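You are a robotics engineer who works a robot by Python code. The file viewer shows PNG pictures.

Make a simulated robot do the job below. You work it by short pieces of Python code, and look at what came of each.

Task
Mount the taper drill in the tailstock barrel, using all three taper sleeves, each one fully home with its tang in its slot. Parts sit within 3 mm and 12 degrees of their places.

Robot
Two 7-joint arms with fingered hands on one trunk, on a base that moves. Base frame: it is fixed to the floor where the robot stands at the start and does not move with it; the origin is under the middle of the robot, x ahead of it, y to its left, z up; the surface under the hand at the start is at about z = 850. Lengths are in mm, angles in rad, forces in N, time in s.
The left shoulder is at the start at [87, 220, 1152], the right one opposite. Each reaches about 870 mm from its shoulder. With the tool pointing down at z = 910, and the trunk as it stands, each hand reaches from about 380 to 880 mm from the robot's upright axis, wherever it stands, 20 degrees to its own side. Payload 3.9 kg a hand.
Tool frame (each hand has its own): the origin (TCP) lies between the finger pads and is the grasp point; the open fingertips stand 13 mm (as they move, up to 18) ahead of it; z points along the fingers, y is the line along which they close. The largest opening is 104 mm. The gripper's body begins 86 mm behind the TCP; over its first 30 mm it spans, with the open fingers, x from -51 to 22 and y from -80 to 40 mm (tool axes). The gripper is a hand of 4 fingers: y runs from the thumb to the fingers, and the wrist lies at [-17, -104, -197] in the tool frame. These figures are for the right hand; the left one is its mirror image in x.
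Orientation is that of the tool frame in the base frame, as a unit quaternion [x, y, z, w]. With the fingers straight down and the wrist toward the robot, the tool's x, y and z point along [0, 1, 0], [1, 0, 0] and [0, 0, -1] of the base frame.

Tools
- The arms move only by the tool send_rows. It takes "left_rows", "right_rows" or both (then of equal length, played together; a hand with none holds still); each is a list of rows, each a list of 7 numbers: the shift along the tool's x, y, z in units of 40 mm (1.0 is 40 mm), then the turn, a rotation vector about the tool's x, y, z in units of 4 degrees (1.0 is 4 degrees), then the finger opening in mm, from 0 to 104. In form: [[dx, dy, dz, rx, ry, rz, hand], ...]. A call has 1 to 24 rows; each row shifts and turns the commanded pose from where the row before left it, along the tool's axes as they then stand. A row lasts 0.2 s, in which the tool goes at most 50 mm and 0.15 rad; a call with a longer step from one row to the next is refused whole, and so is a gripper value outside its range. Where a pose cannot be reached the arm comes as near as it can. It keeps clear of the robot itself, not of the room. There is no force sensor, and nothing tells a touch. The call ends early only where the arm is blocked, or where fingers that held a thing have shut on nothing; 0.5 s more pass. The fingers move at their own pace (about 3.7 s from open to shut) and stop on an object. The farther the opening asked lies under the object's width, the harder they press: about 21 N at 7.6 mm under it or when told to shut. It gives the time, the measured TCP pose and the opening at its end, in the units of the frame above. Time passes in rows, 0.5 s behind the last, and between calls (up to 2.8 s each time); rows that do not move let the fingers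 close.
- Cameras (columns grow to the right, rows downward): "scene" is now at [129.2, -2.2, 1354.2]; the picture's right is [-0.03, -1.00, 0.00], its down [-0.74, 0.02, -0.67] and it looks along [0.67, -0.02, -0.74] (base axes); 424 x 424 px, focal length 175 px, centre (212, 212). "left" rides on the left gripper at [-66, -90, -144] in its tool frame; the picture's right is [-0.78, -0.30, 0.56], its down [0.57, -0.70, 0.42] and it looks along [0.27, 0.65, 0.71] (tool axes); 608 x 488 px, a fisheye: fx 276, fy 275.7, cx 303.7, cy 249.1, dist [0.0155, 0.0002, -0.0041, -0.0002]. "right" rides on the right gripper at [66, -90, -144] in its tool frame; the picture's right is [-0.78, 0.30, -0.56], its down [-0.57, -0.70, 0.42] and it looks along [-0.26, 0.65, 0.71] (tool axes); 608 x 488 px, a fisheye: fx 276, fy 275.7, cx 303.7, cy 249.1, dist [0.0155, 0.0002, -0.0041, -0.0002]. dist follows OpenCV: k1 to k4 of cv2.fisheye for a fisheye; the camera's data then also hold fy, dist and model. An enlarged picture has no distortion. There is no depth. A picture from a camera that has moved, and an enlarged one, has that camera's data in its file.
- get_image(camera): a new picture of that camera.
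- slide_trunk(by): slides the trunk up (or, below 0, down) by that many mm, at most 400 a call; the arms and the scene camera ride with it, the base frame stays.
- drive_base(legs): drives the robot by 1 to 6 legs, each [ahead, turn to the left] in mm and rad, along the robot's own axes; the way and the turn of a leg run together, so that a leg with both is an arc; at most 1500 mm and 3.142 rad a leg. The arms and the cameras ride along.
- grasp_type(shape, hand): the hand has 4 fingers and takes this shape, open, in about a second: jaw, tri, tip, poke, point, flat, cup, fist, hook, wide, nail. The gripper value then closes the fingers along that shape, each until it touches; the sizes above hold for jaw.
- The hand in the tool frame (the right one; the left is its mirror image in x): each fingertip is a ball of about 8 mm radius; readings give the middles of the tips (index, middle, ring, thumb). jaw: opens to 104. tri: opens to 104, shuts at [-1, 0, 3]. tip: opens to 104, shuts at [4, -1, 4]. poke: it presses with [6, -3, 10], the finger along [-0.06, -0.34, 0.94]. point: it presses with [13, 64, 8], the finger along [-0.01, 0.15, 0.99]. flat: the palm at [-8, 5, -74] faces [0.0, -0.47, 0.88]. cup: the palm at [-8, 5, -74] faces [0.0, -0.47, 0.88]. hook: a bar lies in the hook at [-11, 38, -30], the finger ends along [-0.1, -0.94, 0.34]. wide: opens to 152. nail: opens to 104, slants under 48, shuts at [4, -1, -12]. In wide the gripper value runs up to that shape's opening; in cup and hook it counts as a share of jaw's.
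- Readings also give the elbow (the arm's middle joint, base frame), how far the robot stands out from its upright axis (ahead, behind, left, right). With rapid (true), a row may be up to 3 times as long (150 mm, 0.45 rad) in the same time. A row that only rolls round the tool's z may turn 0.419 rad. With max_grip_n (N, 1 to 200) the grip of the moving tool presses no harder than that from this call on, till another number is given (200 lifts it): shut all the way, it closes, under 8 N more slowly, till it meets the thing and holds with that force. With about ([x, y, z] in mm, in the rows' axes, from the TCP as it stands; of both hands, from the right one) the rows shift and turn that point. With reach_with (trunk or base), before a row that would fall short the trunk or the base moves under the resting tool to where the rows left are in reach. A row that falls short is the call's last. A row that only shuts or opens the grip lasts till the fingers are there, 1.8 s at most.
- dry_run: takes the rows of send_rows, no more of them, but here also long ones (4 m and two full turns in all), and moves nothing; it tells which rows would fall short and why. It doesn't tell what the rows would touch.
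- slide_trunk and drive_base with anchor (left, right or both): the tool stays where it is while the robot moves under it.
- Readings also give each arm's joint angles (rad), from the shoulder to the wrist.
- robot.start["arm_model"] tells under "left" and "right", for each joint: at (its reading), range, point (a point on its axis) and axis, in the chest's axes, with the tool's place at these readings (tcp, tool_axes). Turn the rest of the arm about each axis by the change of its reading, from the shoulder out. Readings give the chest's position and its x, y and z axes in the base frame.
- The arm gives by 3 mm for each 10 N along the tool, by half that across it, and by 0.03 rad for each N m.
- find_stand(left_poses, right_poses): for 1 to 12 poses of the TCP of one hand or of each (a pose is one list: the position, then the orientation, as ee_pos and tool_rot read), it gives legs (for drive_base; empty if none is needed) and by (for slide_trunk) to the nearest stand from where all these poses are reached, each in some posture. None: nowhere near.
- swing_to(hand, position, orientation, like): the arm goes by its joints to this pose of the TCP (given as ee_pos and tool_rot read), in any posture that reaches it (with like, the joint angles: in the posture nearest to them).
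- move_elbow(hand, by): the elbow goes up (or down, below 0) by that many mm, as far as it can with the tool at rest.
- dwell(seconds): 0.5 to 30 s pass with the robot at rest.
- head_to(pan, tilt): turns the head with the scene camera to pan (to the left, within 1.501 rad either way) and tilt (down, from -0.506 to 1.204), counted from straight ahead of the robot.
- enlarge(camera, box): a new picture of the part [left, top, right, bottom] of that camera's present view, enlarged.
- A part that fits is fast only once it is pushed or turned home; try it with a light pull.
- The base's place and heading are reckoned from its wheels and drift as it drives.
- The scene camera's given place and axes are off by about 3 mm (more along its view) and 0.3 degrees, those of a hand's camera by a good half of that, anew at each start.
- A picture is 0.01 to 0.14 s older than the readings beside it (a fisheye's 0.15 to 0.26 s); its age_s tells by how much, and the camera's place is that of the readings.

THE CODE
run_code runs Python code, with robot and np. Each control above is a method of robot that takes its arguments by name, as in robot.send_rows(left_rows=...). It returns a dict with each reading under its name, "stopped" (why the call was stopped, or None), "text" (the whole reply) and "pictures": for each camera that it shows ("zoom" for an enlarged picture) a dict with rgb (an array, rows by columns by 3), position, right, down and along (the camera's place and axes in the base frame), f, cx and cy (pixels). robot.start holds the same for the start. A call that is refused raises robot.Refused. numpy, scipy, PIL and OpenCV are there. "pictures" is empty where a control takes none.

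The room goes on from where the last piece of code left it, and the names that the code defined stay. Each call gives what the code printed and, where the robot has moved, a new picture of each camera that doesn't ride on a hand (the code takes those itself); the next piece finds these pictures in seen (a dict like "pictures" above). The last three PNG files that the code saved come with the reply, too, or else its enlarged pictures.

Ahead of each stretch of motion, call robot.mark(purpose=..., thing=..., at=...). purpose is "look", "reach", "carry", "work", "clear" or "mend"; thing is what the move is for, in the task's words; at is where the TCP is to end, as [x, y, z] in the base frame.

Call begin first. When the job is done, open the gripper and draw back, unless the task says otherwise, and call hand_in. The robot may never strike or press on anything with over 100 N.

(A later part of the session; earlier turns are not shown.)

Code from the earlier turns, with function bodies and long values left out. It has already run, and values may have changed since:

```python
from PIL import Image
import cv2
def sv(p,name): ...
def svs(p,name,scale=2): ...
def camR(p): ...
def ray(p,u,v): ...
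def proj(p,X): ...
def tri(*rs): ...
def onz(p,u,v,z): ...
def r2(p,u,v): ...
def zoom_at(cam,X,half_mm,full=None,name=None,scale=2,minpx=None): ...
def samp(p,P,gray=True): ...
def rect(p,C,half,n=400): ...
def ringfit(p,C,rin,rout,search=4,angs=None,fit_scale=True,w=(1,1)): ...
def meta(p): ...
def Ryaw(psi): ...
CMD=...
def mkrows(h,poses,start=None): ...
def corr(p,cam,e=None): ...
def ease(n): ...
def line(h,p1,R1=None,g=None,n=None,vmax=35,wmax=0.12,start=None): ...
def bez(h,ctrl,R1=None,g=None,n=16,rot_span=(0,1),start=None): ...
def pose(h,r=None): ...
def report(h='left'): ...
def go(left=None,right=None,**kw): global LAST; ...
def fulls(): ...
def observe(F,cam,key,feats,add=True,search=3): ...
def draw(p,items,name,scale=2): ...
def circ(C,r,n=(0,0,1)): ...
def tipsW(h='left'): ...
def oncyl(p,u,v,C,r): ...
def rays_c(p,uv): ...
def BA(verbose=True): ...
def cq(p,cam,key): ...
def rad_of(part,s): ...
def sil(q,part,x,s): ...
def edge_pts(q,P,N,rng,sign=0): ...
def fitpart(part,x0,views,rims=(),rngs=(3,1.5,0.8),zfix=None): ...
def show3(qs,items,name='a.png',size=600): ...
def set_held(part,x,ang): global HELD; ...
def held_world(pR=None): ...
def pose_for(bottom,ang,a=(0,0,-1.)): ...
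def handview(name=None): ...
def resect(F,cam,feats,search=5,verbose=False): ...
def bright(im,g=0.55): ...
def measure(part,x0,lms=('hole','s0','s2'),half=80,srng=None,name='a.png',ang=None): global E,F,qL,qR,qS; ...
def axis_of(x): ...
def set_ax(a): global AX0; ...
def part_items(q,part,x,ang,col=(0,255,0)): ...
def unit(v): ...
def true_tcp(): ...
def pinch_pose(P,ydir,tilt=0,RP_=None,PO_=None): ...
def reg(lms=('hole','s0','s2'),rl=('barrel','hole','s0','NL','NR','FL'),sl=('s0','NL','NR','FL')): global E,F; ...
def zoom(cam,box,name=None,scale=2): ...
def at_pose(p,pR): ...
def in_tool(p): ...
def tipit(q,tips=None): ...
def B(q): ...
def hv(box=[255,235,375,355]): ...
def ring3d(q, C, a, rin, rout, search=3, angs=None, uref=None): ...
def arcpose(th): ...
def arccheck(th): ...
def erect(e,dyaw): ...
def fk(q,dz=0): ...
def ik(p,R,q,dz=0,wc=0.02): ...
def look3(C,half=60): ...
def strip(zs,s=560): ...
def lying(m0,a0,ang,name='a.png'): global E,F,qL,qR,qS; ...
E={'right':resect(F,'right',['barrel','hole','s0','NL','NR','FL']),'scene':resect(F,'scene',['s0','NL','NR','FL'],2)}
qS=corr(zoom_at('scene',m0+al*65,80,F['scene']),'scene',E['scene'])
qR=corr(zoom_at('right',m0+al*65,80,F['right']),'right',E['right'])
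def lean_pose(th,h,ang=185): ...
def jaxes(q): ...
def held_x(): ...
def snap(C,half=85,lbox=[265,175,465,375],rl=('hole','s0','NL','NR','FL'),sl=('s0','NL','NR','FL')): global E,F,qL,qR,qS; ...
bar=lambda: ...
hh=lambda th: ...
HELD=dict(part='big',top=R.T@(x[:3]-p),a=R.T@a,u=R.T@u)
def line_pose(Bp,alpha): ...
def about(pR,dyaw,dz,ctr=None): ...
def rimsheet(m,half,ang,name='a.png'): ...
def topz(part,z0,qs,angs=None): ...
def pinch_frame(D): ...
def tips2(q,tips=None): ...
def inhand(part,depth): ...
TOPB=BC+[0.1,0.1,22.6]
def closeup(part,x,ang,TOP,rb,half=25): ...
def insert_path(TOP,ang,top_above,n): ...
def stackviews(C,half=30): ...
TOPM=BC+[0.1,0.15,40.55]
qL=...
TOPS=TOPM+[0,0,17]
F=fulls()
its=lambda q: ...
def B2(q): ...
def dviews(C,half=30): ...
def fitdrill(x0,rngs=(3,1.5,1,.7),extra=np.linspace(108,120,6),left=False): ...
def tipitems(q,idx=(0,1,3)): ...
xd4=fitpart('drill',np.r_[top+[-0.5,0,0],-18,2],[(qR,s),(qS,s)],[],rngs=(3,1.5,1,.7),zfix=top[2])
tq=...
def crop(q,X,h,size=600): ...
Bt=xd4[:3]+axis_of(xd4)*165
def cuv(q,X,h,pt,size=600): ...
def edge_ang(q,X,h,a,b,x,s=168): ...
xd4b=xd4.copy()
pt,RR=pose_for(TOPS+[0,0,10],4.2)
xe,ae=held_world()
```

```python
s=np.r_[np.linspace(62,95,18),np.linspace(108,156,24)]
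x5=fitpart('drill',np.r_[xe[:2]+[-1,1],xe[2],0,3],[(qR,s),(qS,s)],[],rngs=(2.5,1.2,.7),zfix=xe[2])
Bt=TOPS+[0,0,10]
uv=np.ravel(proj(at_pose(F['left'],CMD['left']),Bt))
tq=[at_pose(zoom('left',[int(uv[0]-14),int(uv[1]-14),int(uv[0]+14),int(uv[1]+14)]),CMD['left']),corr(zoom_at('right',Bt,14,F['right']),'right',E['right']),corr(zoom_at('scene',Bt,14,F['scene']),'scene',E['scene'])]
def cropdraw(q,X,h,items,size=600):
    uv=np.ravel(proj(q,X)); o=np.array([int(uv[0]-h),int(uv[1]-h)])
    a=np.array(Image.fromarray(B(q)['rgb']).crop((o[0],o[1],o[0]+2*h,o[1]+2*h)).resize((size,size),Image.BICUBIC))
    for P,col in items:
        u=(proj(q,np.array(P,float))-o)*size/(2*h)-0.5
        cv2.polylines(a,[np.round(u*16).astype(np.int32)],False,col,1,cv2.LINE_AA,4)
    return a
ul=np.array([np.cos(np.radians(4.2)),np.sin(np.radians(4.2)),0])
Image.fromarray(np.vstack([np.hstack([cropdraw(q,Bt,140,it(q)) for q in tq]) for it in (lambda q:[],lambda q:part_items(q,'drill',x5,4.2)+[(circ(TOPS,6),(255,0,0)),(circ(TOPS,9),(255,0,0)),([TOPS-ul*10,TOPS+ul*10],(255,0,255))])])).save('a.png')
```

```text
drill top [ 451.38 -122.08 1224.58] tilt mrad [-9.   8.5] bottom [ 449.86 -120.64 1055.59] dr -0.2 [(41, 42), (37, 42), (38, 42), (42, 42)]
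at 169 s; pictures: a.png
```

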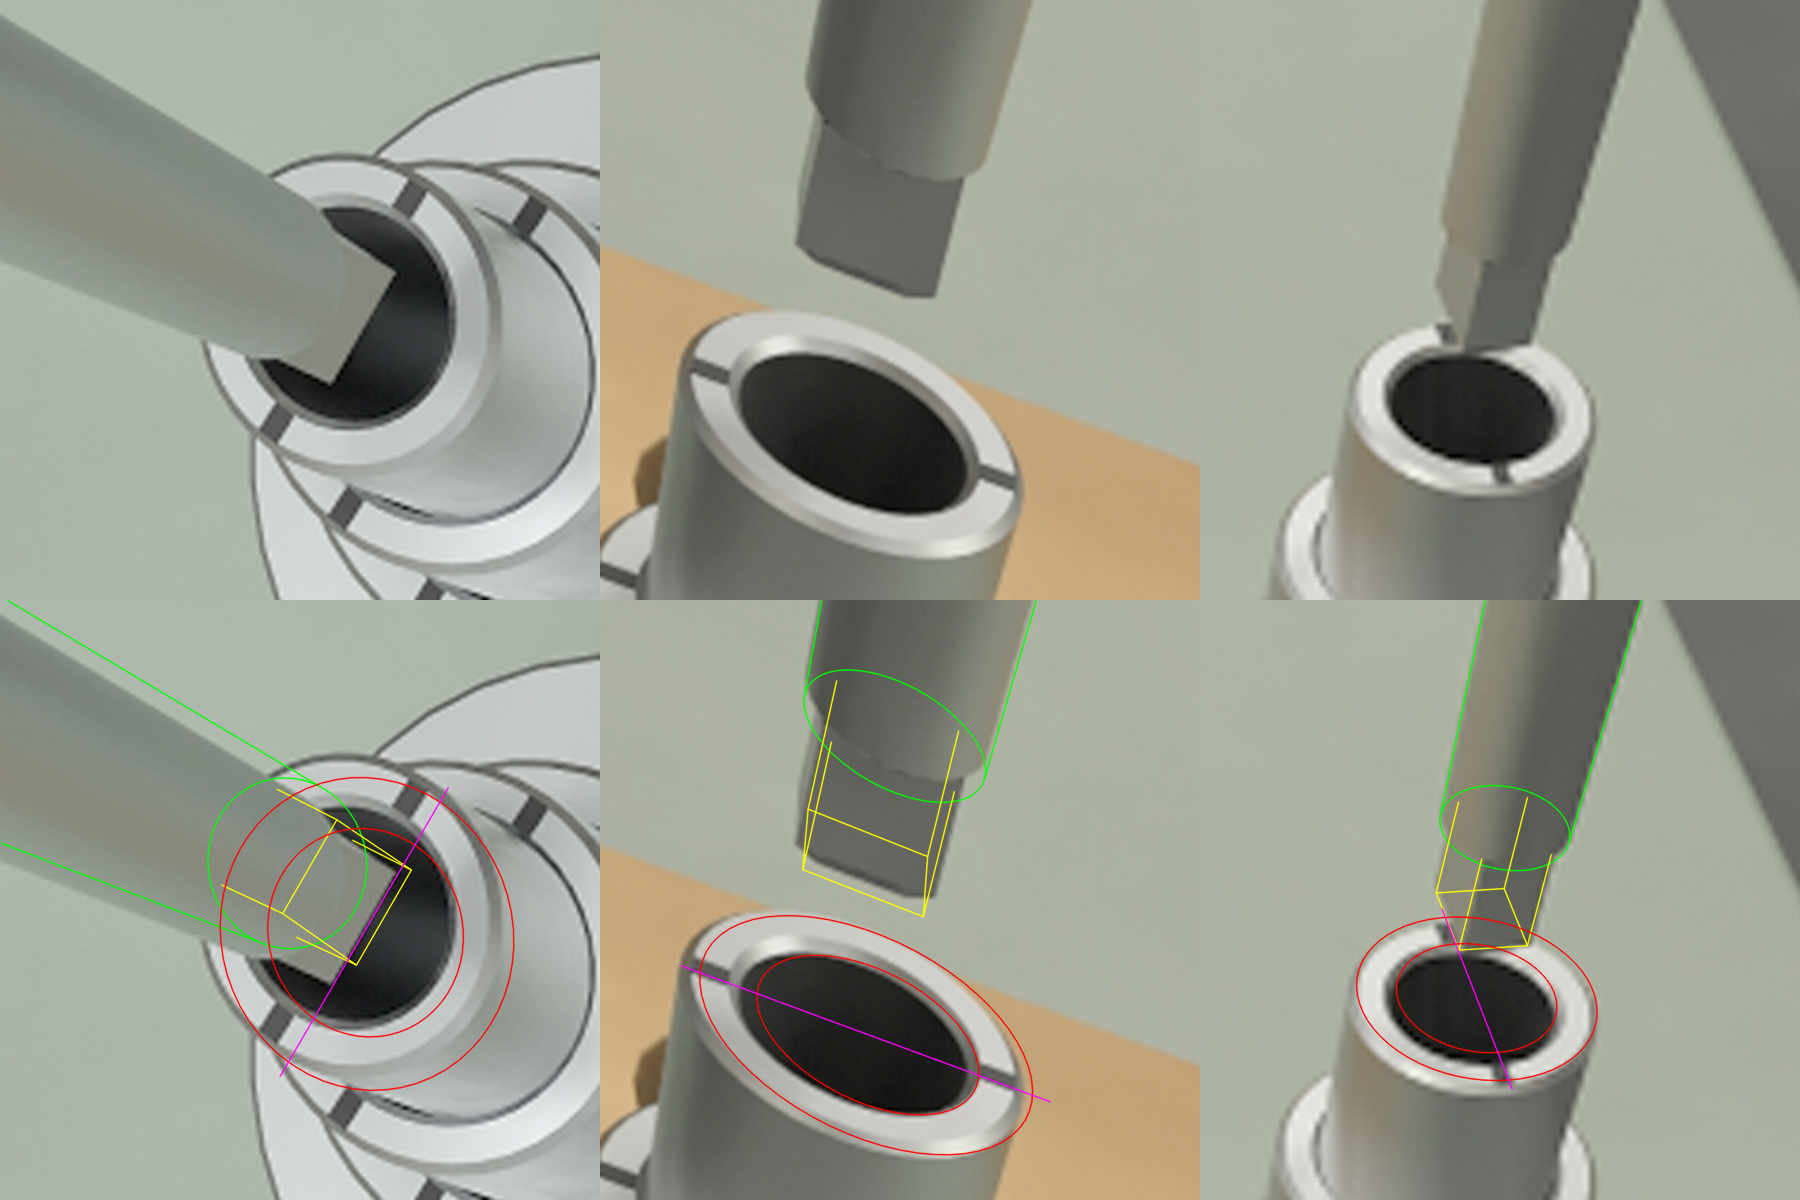

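```python
TOPS2=TOPS+[-0.6,0.2,0]
x5b=x5.copy(); x5b[2]+=0.7
set_held('drill',x5b,4.2)
ps=insert_path(TOPS2,4.2,106,20)
print([np.round(p+R@(HELD['top']+HELD['a']*169)-TOPS2,1).tolist() for p,R,g in ps[:8]])
robot.mark(purpose='carry',thing='taper drill',at=[float(v) for v in ps[-1][0]])
go(ps)
xe,ae=held_world()
snap(TOPS+[0,0,35],half=75,lbox=[275,255,405,385],rl=('barrel','s0','hole','NL','NR','FL'),sl=('NL','NR','FL'))
Image.fromarray(np.vstack([np.hstack([draw(B(q),it(q),None,600/q['rgb'].shape[0])[:595,:595] for q in (qL,qR,qS)]) for it in (lambda q:[],lambda q:part_items(q,'drill',xe,ae)+[(circ(xe[:3]+axis_of(xe)*98,6,axis_of(xe)),(0,255,255)),(circ(TOPS,6),(255,0,0))])])).save('a.png')
```

```text
held {'part': 'drill', 'top': array([  2.975,   2.851, -18.323]), 'a': array([-0.042, -0.034,  0.999]), 'u': array([ 0.874, -0.485,  0.02 ])}
[[-1.4, 1.6, 10.2], [-1.1, 1.3, 8.8], [-0.7, 0.8, 6.5], [-0.2, 0.3, 3.4], [0.0, 0.0, -0.4], [0.0, 0.0, -4.8], [0.0, 0.0, -9.7], [0.0, 0.0, -15.0]]
left t 173.4 pos [ 453.1 -118.3 1133.3] err [2.86 1.04 0.24] rot err deg [-0.1   0.11  0.33] grip 4.7 tips [[-7.3, 7.8, 3.6], [11.0, 7.3, 3.4], [30.2, -3.9, -64.7], [-0.1, -8.7, 2.2]] stopped None
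resect right [ 0.67 -0.33  0.12 -1.72 -1.47 -1.43] {'barrel': 0.7, 's0': 0.2, 'hole': 0.3, 'NL': 0.2, 'NR': 0.5, 'FL': 0.6}
resect scene [-0.   -0.01  0.    0.04 -0.02 -0.01] {'NL': 0.2, 'NR': 0.0, 'FL': 0.3}
at 173 s; pictures: scene, a.png
```

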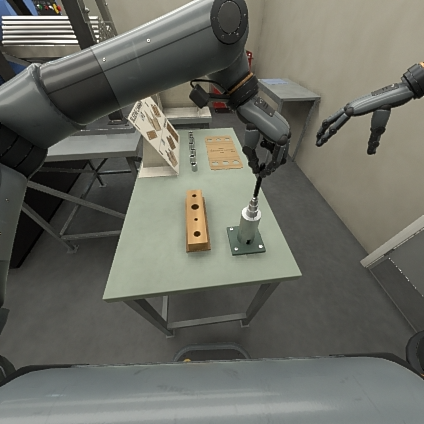

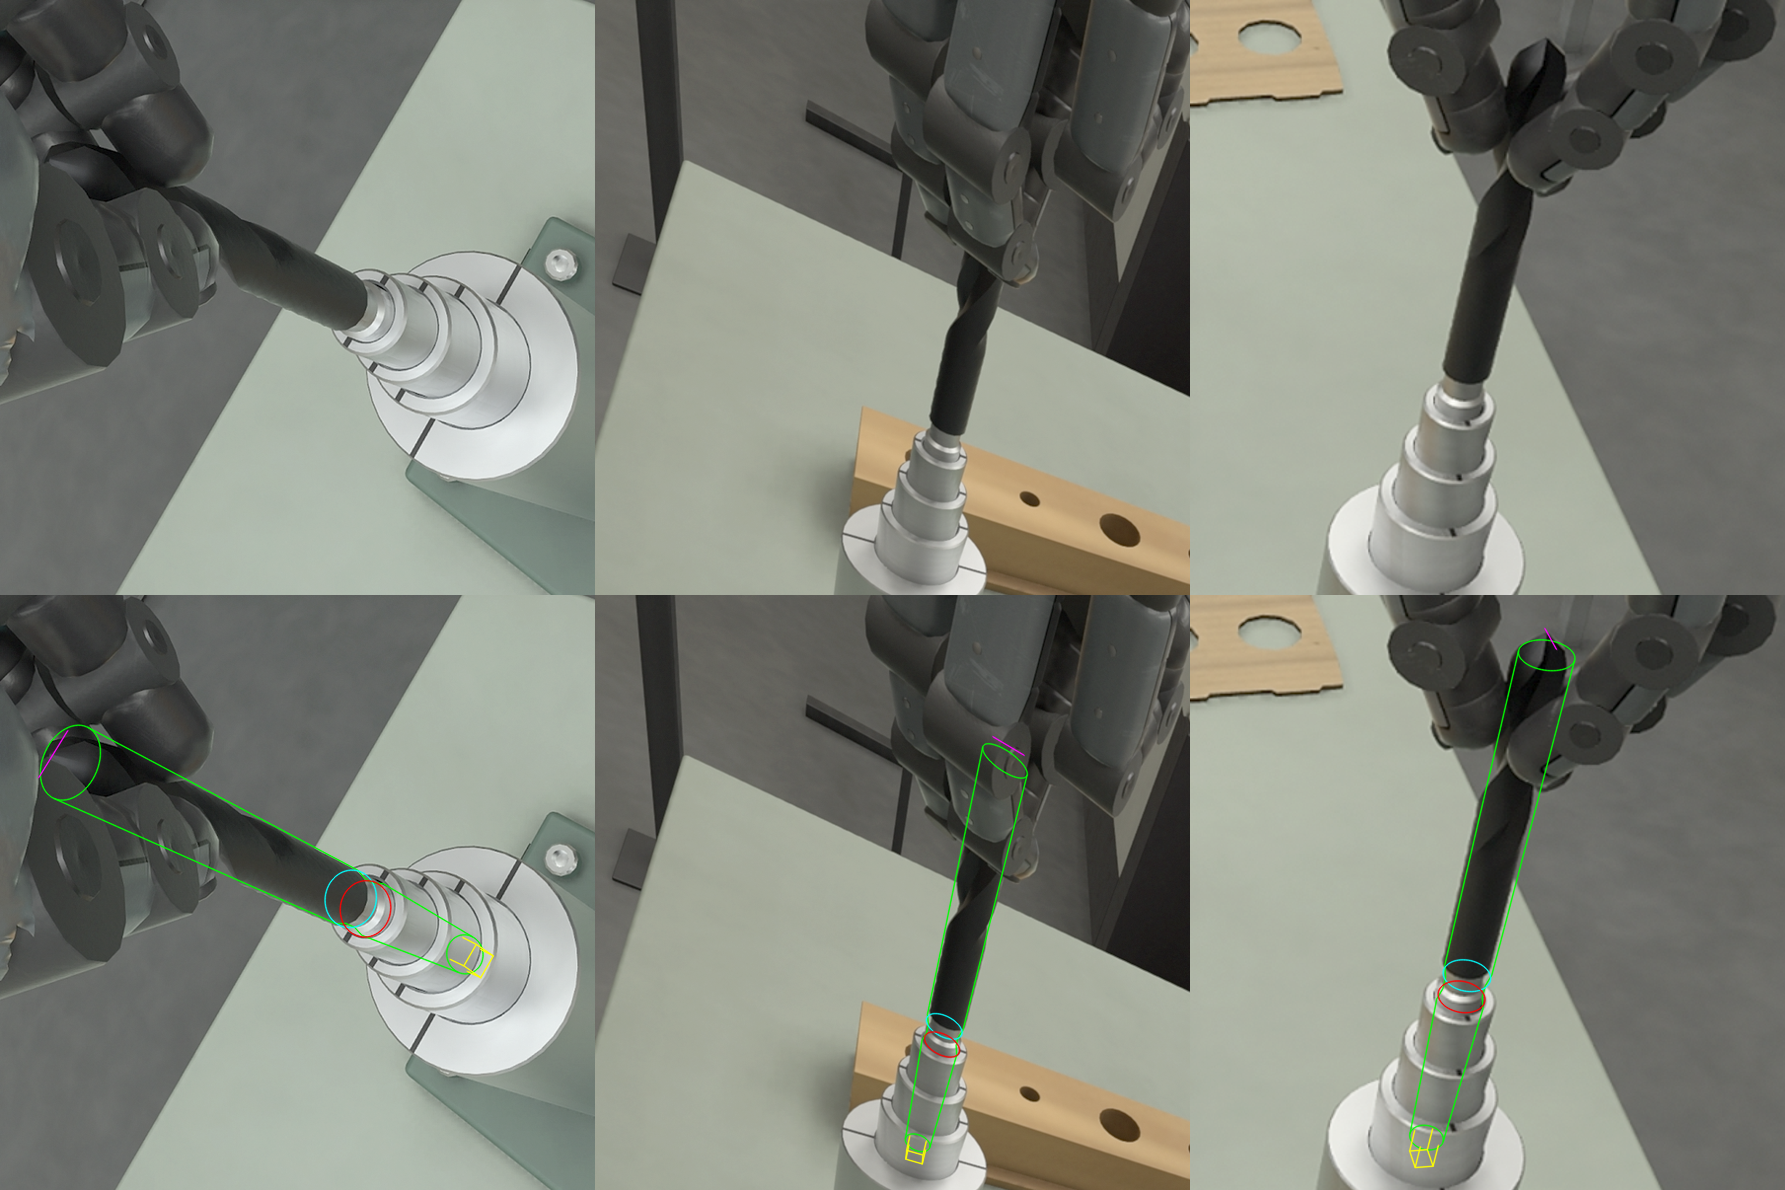

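```python
def neckviews():
    Cn=TOPS+[0,0,0]
    uv=np.ravel(proj(at_pose(F['left'],CMD['left']),Cn))
    return [at_pose(zoom('left',[int(uv[0]-14),int(uv[1]-14),int(uv[0]+14),int(uv[1]+14)]),CMD['left']),corr(zoom_at('right',Cn,14,F['right']),'right',E['right']),corr(zoom_at('scene',Cn,14,F['scene']),'scene',E['scene'])]
n0=neckviews(); qL0=qL
x6=fitpart('drill',np.r_[xe[:2]+[0,1],xe[2],0,0],[(qR,np.linspace(62,95,24)),(qS,np.linspace(62,95,24))],[],rngs=(2.5,1.2,.7),zfix=xe[2])
print(x6[:3]+axis_of(x6)*80)
p,R=CMD['left']; p2=p+[0,-0.6,-6]
robot.mark(purpose='work',thing='taper drill',at=[float(v) for v in p2])
go(line('left',p2,n=6),max_grip_n=16)
snap(TOPS+[0,0,35],half=75,lbox=[275,255,405,385],rl=('barrel','s0','hole','NL','NR','FL'),sl=('NL','NR','FL'))
n1=neckviews()
Image.fromarray(np.vstack([np.hstack([cropdraw(q,TOPS,170,[]) for q in qq]) for qq in (n0,n1)])).save('a.png')
Image.fromarray(np.hstack([B(qL0)['rgb'],B(qL)['rgb']])).save('b.png')
```

```text
drill top [ 451.91 -121.23 1151.58] tilt mrad [-1.9 -4.1] bottom [ 451.6  -121.93  982.58] dr -0.19 [(24, 24), (24, 24), (24, 24), (24, 24)]
[ 451.76510688 -121.55875589 1071.57990146]
left t 174.9 pos [ 452.  -119.9 1129. ] err [1.76 0.04 1.94] rot err deg [-0.15 -0.12  0.09] grip 4.0 tips [[-7.0, 7.2, 3.3], [11.0, 9.2, 2.8], [30.2, -3.9, -64.7], [-0.8, -8.8, 1.3]] stopped None
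resect right [ 0.35 -0.38  0.97 -2.65 -1.38 -1.4 ] {'barrel': 0.6, 's0': 0.3, 'hole': 0.2, 'NL': 0.1, 'NR': 0.8, 'FL': 0.4}
resect scene [ 0.01  0.   -0.   -0.01  0.02 -0.01] {'NL': 0.2, 'NR': 0.0, 'FL': 0.2}
at 175 s; pictures: scene, a.png, b.png
```

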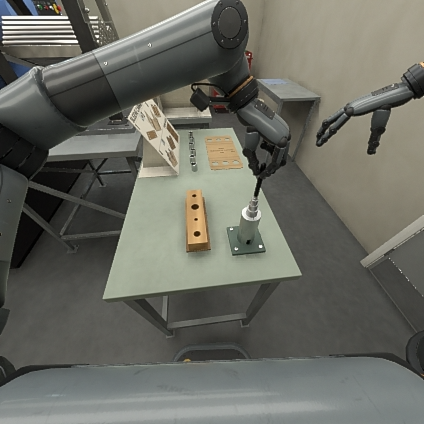

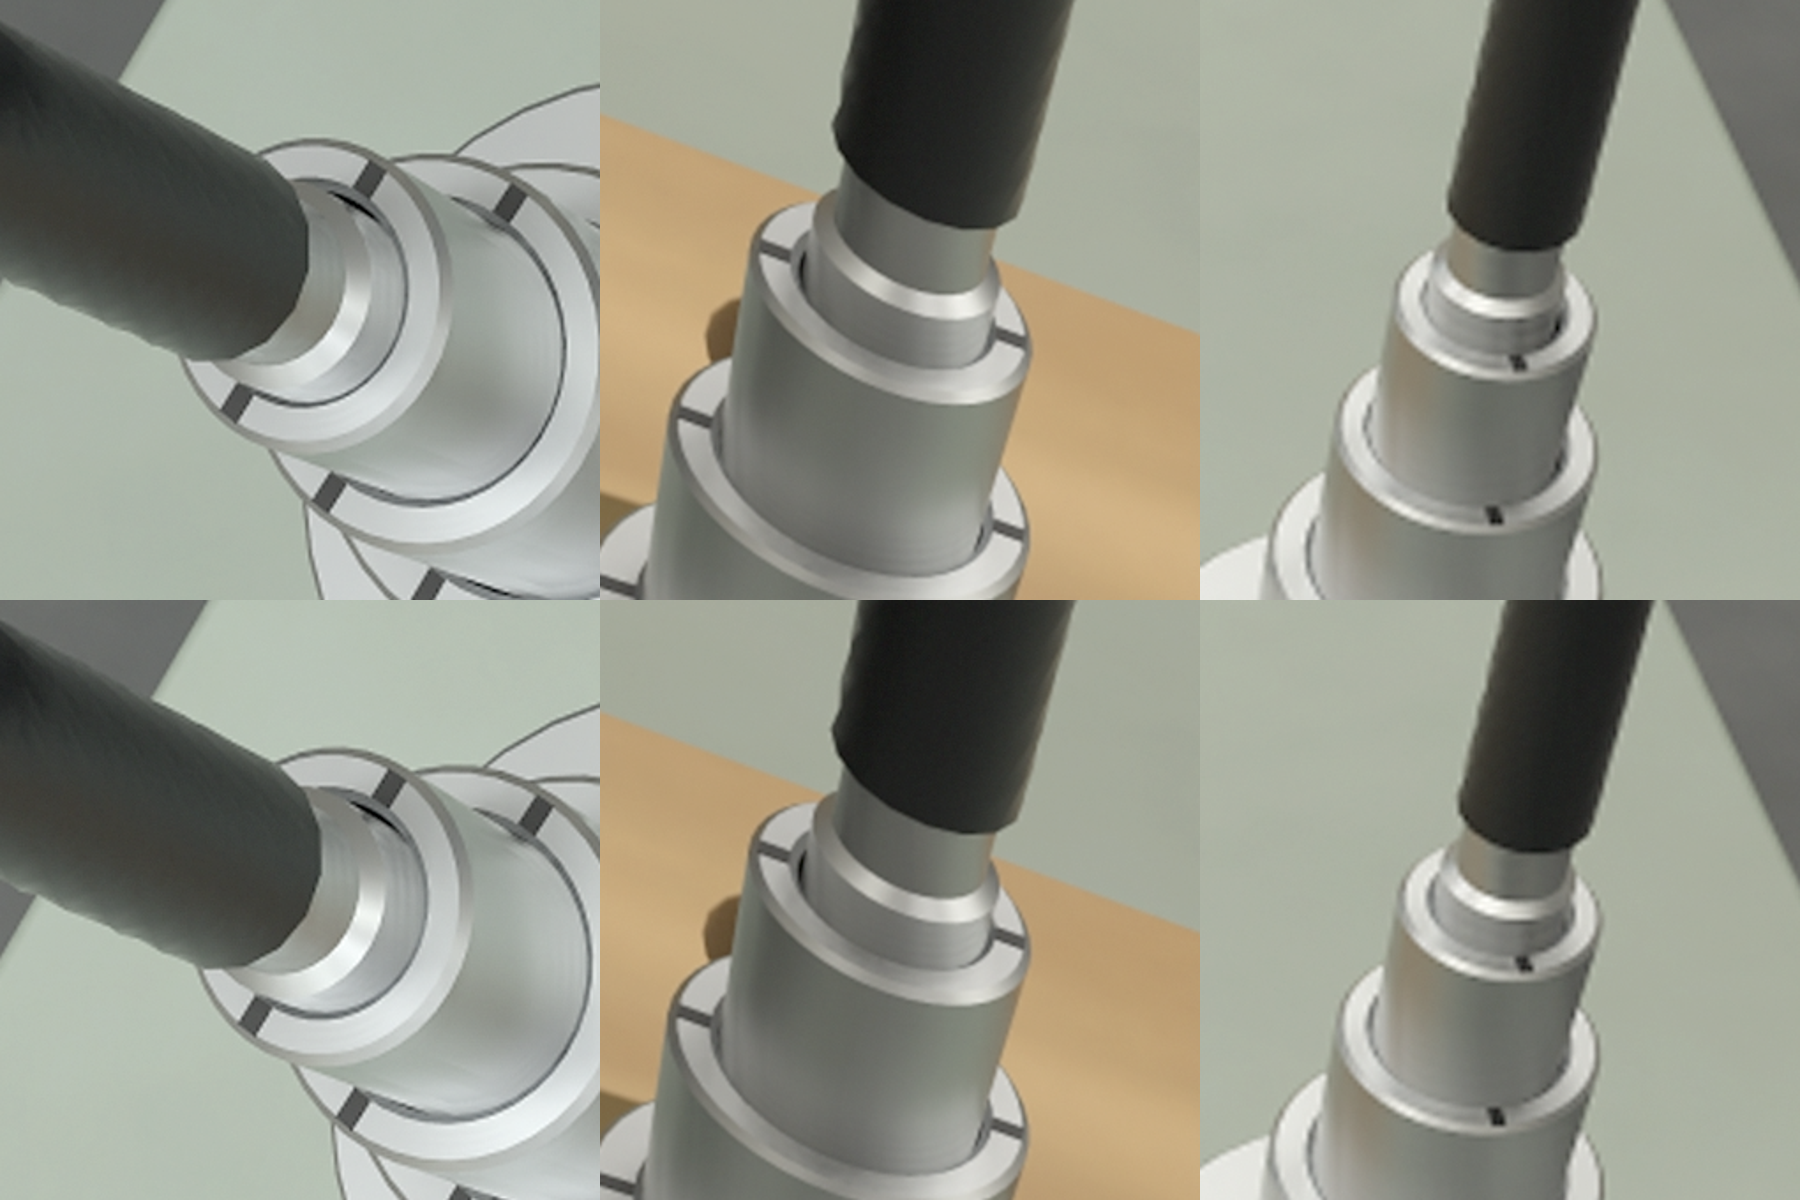

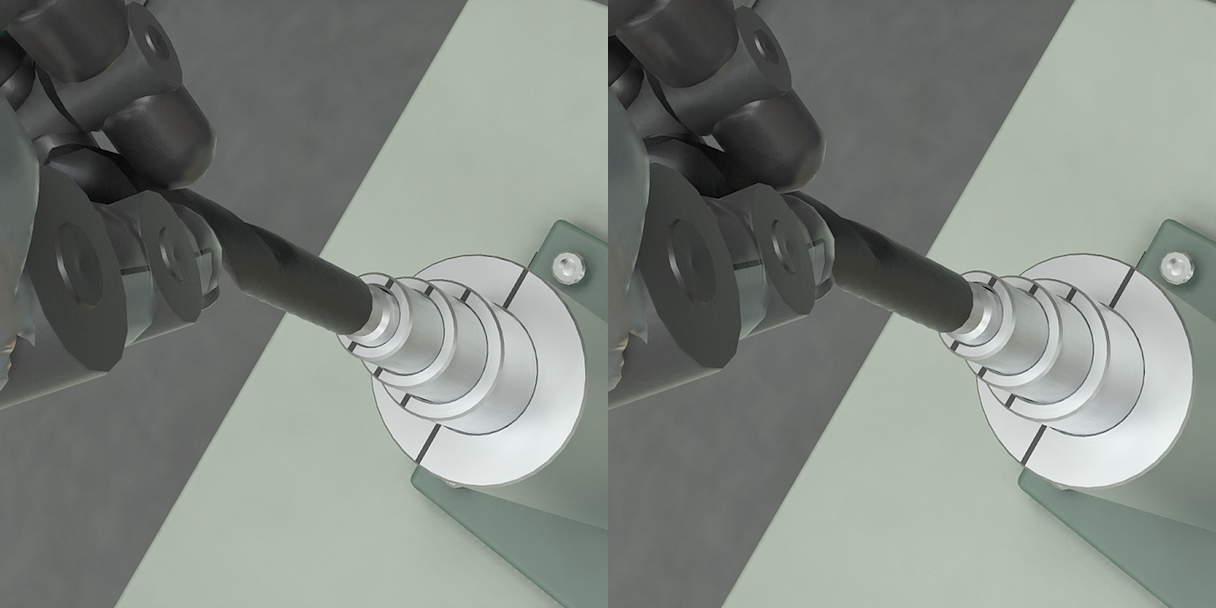

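```python
p,R=CMD['left']; pe=np.array([460,70,1225.]); Re=Ryaw(-80)
ps=[(p,R,22)]+bez('left',[p+[0,0,85],p+[0,10,110],pe],Re,104,n=18,rot_span=(0.25,1))
print([np.round(q[0]-p,0).tolist() for q in ps[:9]])
print(robot.dry_run(left_rows=mkrows('left',ps))['text'][:60])
robot.mark(purpose='clear',thing='taper drill',at=[float(v) for v in pe])
go(ps)
snap(TOPS+[0,0,20],half=100,lbox=[275,255,405,385],rl=('barrel','s0','hole','NL','NR','FL'),sl=('NL','NR','FL'))
x7=fitpart('drill',np.r_[x6[:2],TOPS[2]+107,0,0],[(qR,np.linspace(62,95,24)),(qS,np.linspace(62,95,24))],[],rngs=(2.5,1.2,.7),zfix=TOPS[2]+107)
cq=[corr(zoom_at(c,TOPS-[0,0,22],42,F[c]),c,E[c]) for c in ('right','scene')]
rings=[(circ(TOPB,15.9),(255,0,0)),(circ(TOPM,12.3),(255,0,0)),(circ(TOPS,9.2),(255,0,0)),(circ(TOPS+[0,0,3.5],6.1),(0,255,255))]
Image.fromarray(np.vstack([np.hstack([draw(B(q),[],None,700/q['rgb'].shape[0])[:695,:695] for q in (qR,qS)]),np.hstack([draw(B(q),rings,None,700/q['rgb'].shape[0])[:695,:695] for q in cq])])).save('a.png')
```

```text
[[0.0, 0.0, 0.0], [0.0, 0.0, 2.0], [0.0, 0.0, 8.0], [0.0, 0.0, 18.0], [0.0, 1.0, 31.0], [0.0, 3.0, 47.0], [0.0, 9.0, 65.0], [1.0, 21.0, 81.0], [2.0, 40.0, 91.0]]
every row is in reach
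left fingertips at the last pose, as n
left t 179.8 pos [ 460.9   70.5 1223. ] err [ 0.9  0.5 -2. ] rot err deg [0.23 0.02 0.1 ] grip 97.0 tips [[-12.1, 59.0, 3.5], [11.2, 59.1, 3.6], [29.7, -6.9, -53.6], [0.0, -59.9, 0.8]] stopped None
resect right [ 0.45 -0.33  0.64 -2.66 -1.59 -2.53] {'barrel': 0.7, 's0': 0.5, 'hole': 0.2, 'NL': 0.6, 'NR': 0.8, 'FL': 0.2}
resect scene [-0.01  0.01 -0.   -0.05 -0.04  0.  ] {'NL': 0.2, 'NR': 0.0, 'FL': 0.3}
drill top [ 451.13 -121.64 1152.58] tilt mrad [ 2.3 -1.5] bottom [ 451.52 -121.89  983.58] dr -0.29 [(24, 24), (24, 24), (24, 24), (24, 24)]
at 184 s; pictures: scene, a.png
```

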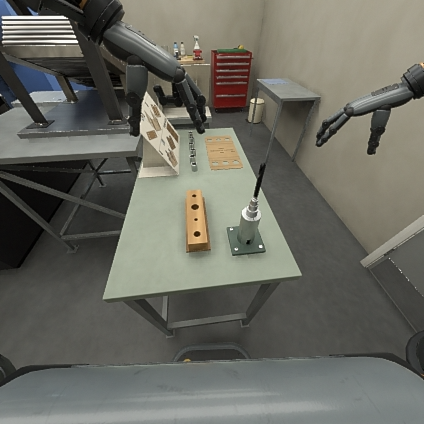

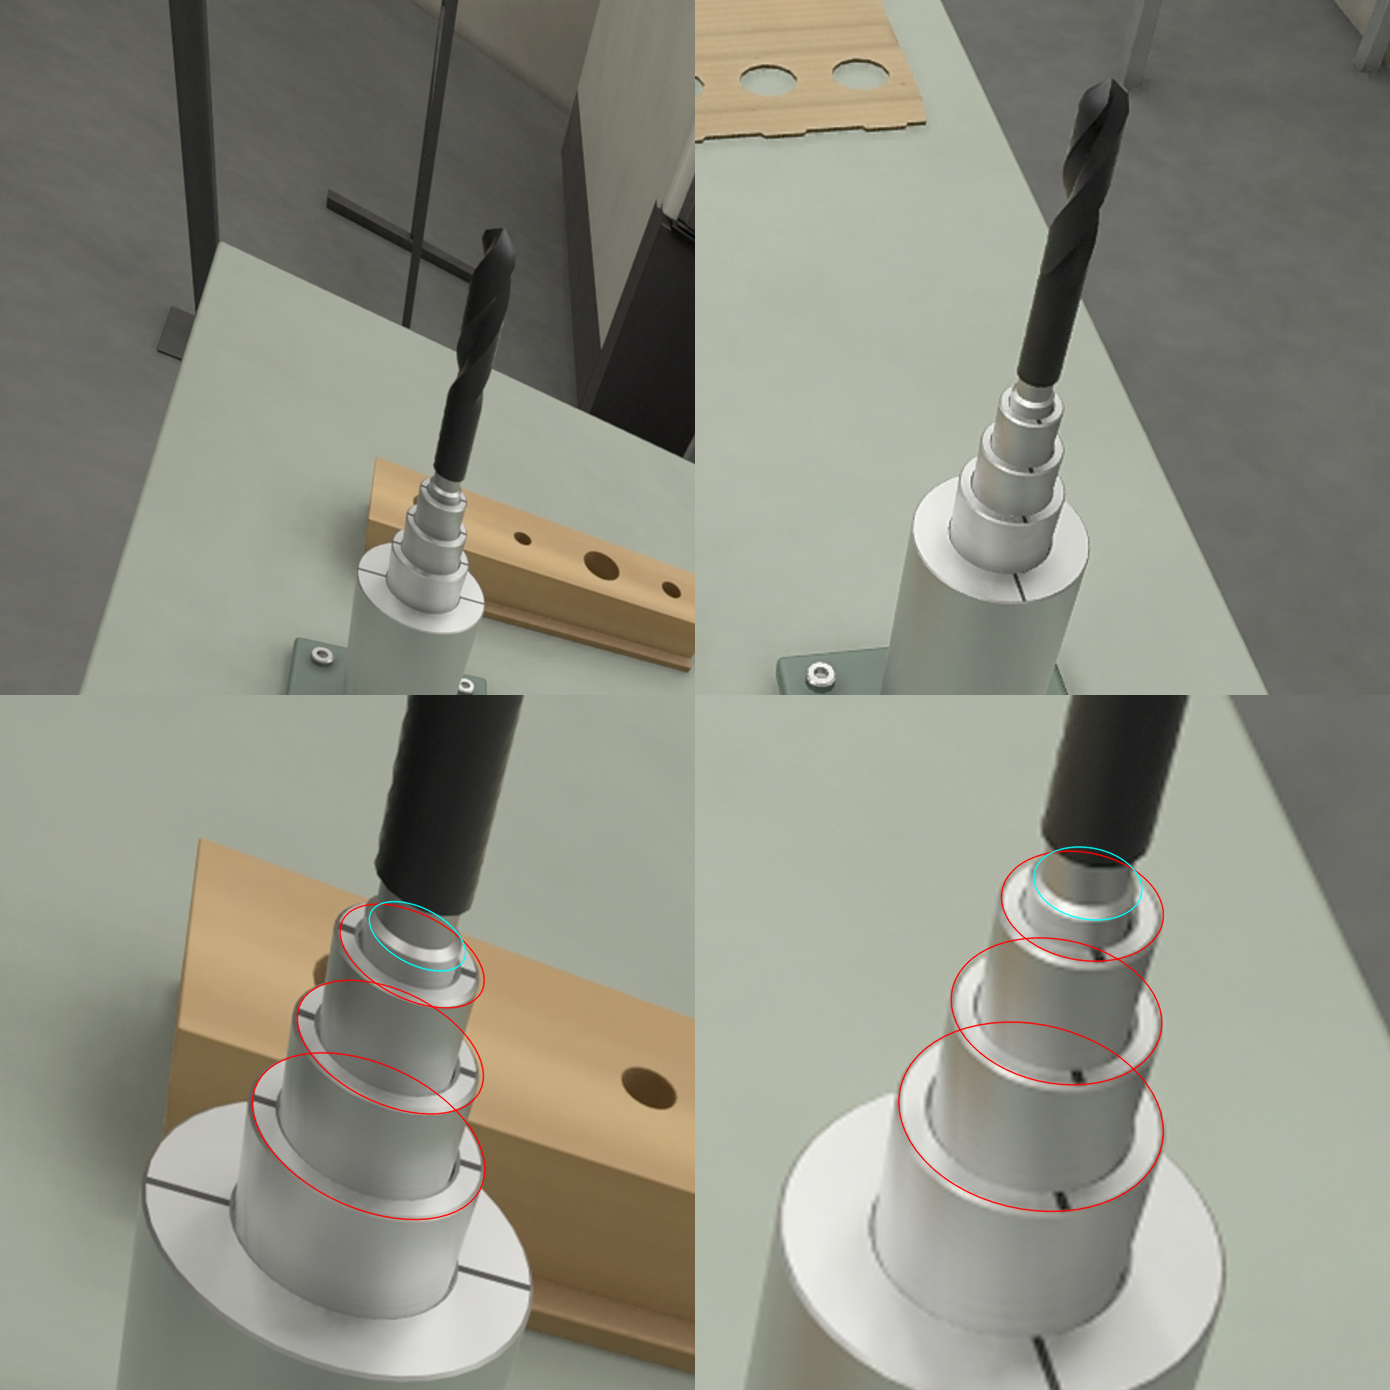

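```python
a=robot.start['pictures']['scene']['rgb']; b=robot.get_image(camera='scene')['pictures']['scene']['rgb']
Image.fromarray(np.hstack([np.array(Image.fromarray(i).crop((80,70,330,320)).resize((800,800),Image.BICUBIC)) for i in (a,b)])).save('a.png')
```

```text
at 186 s; pictures: a.png
```

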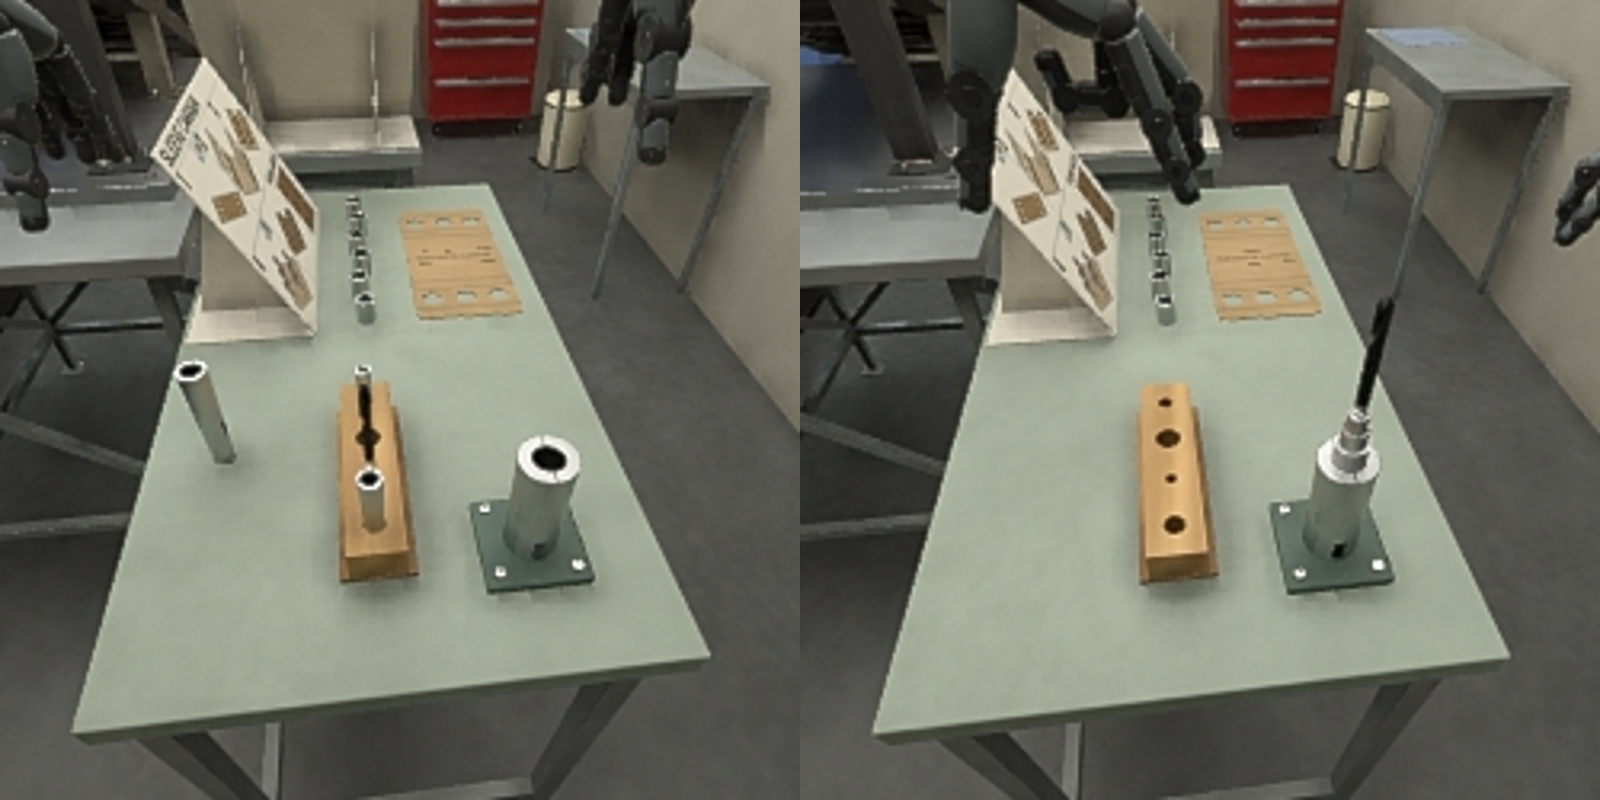

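Request:
hand_in()

```text
Handed in.
```

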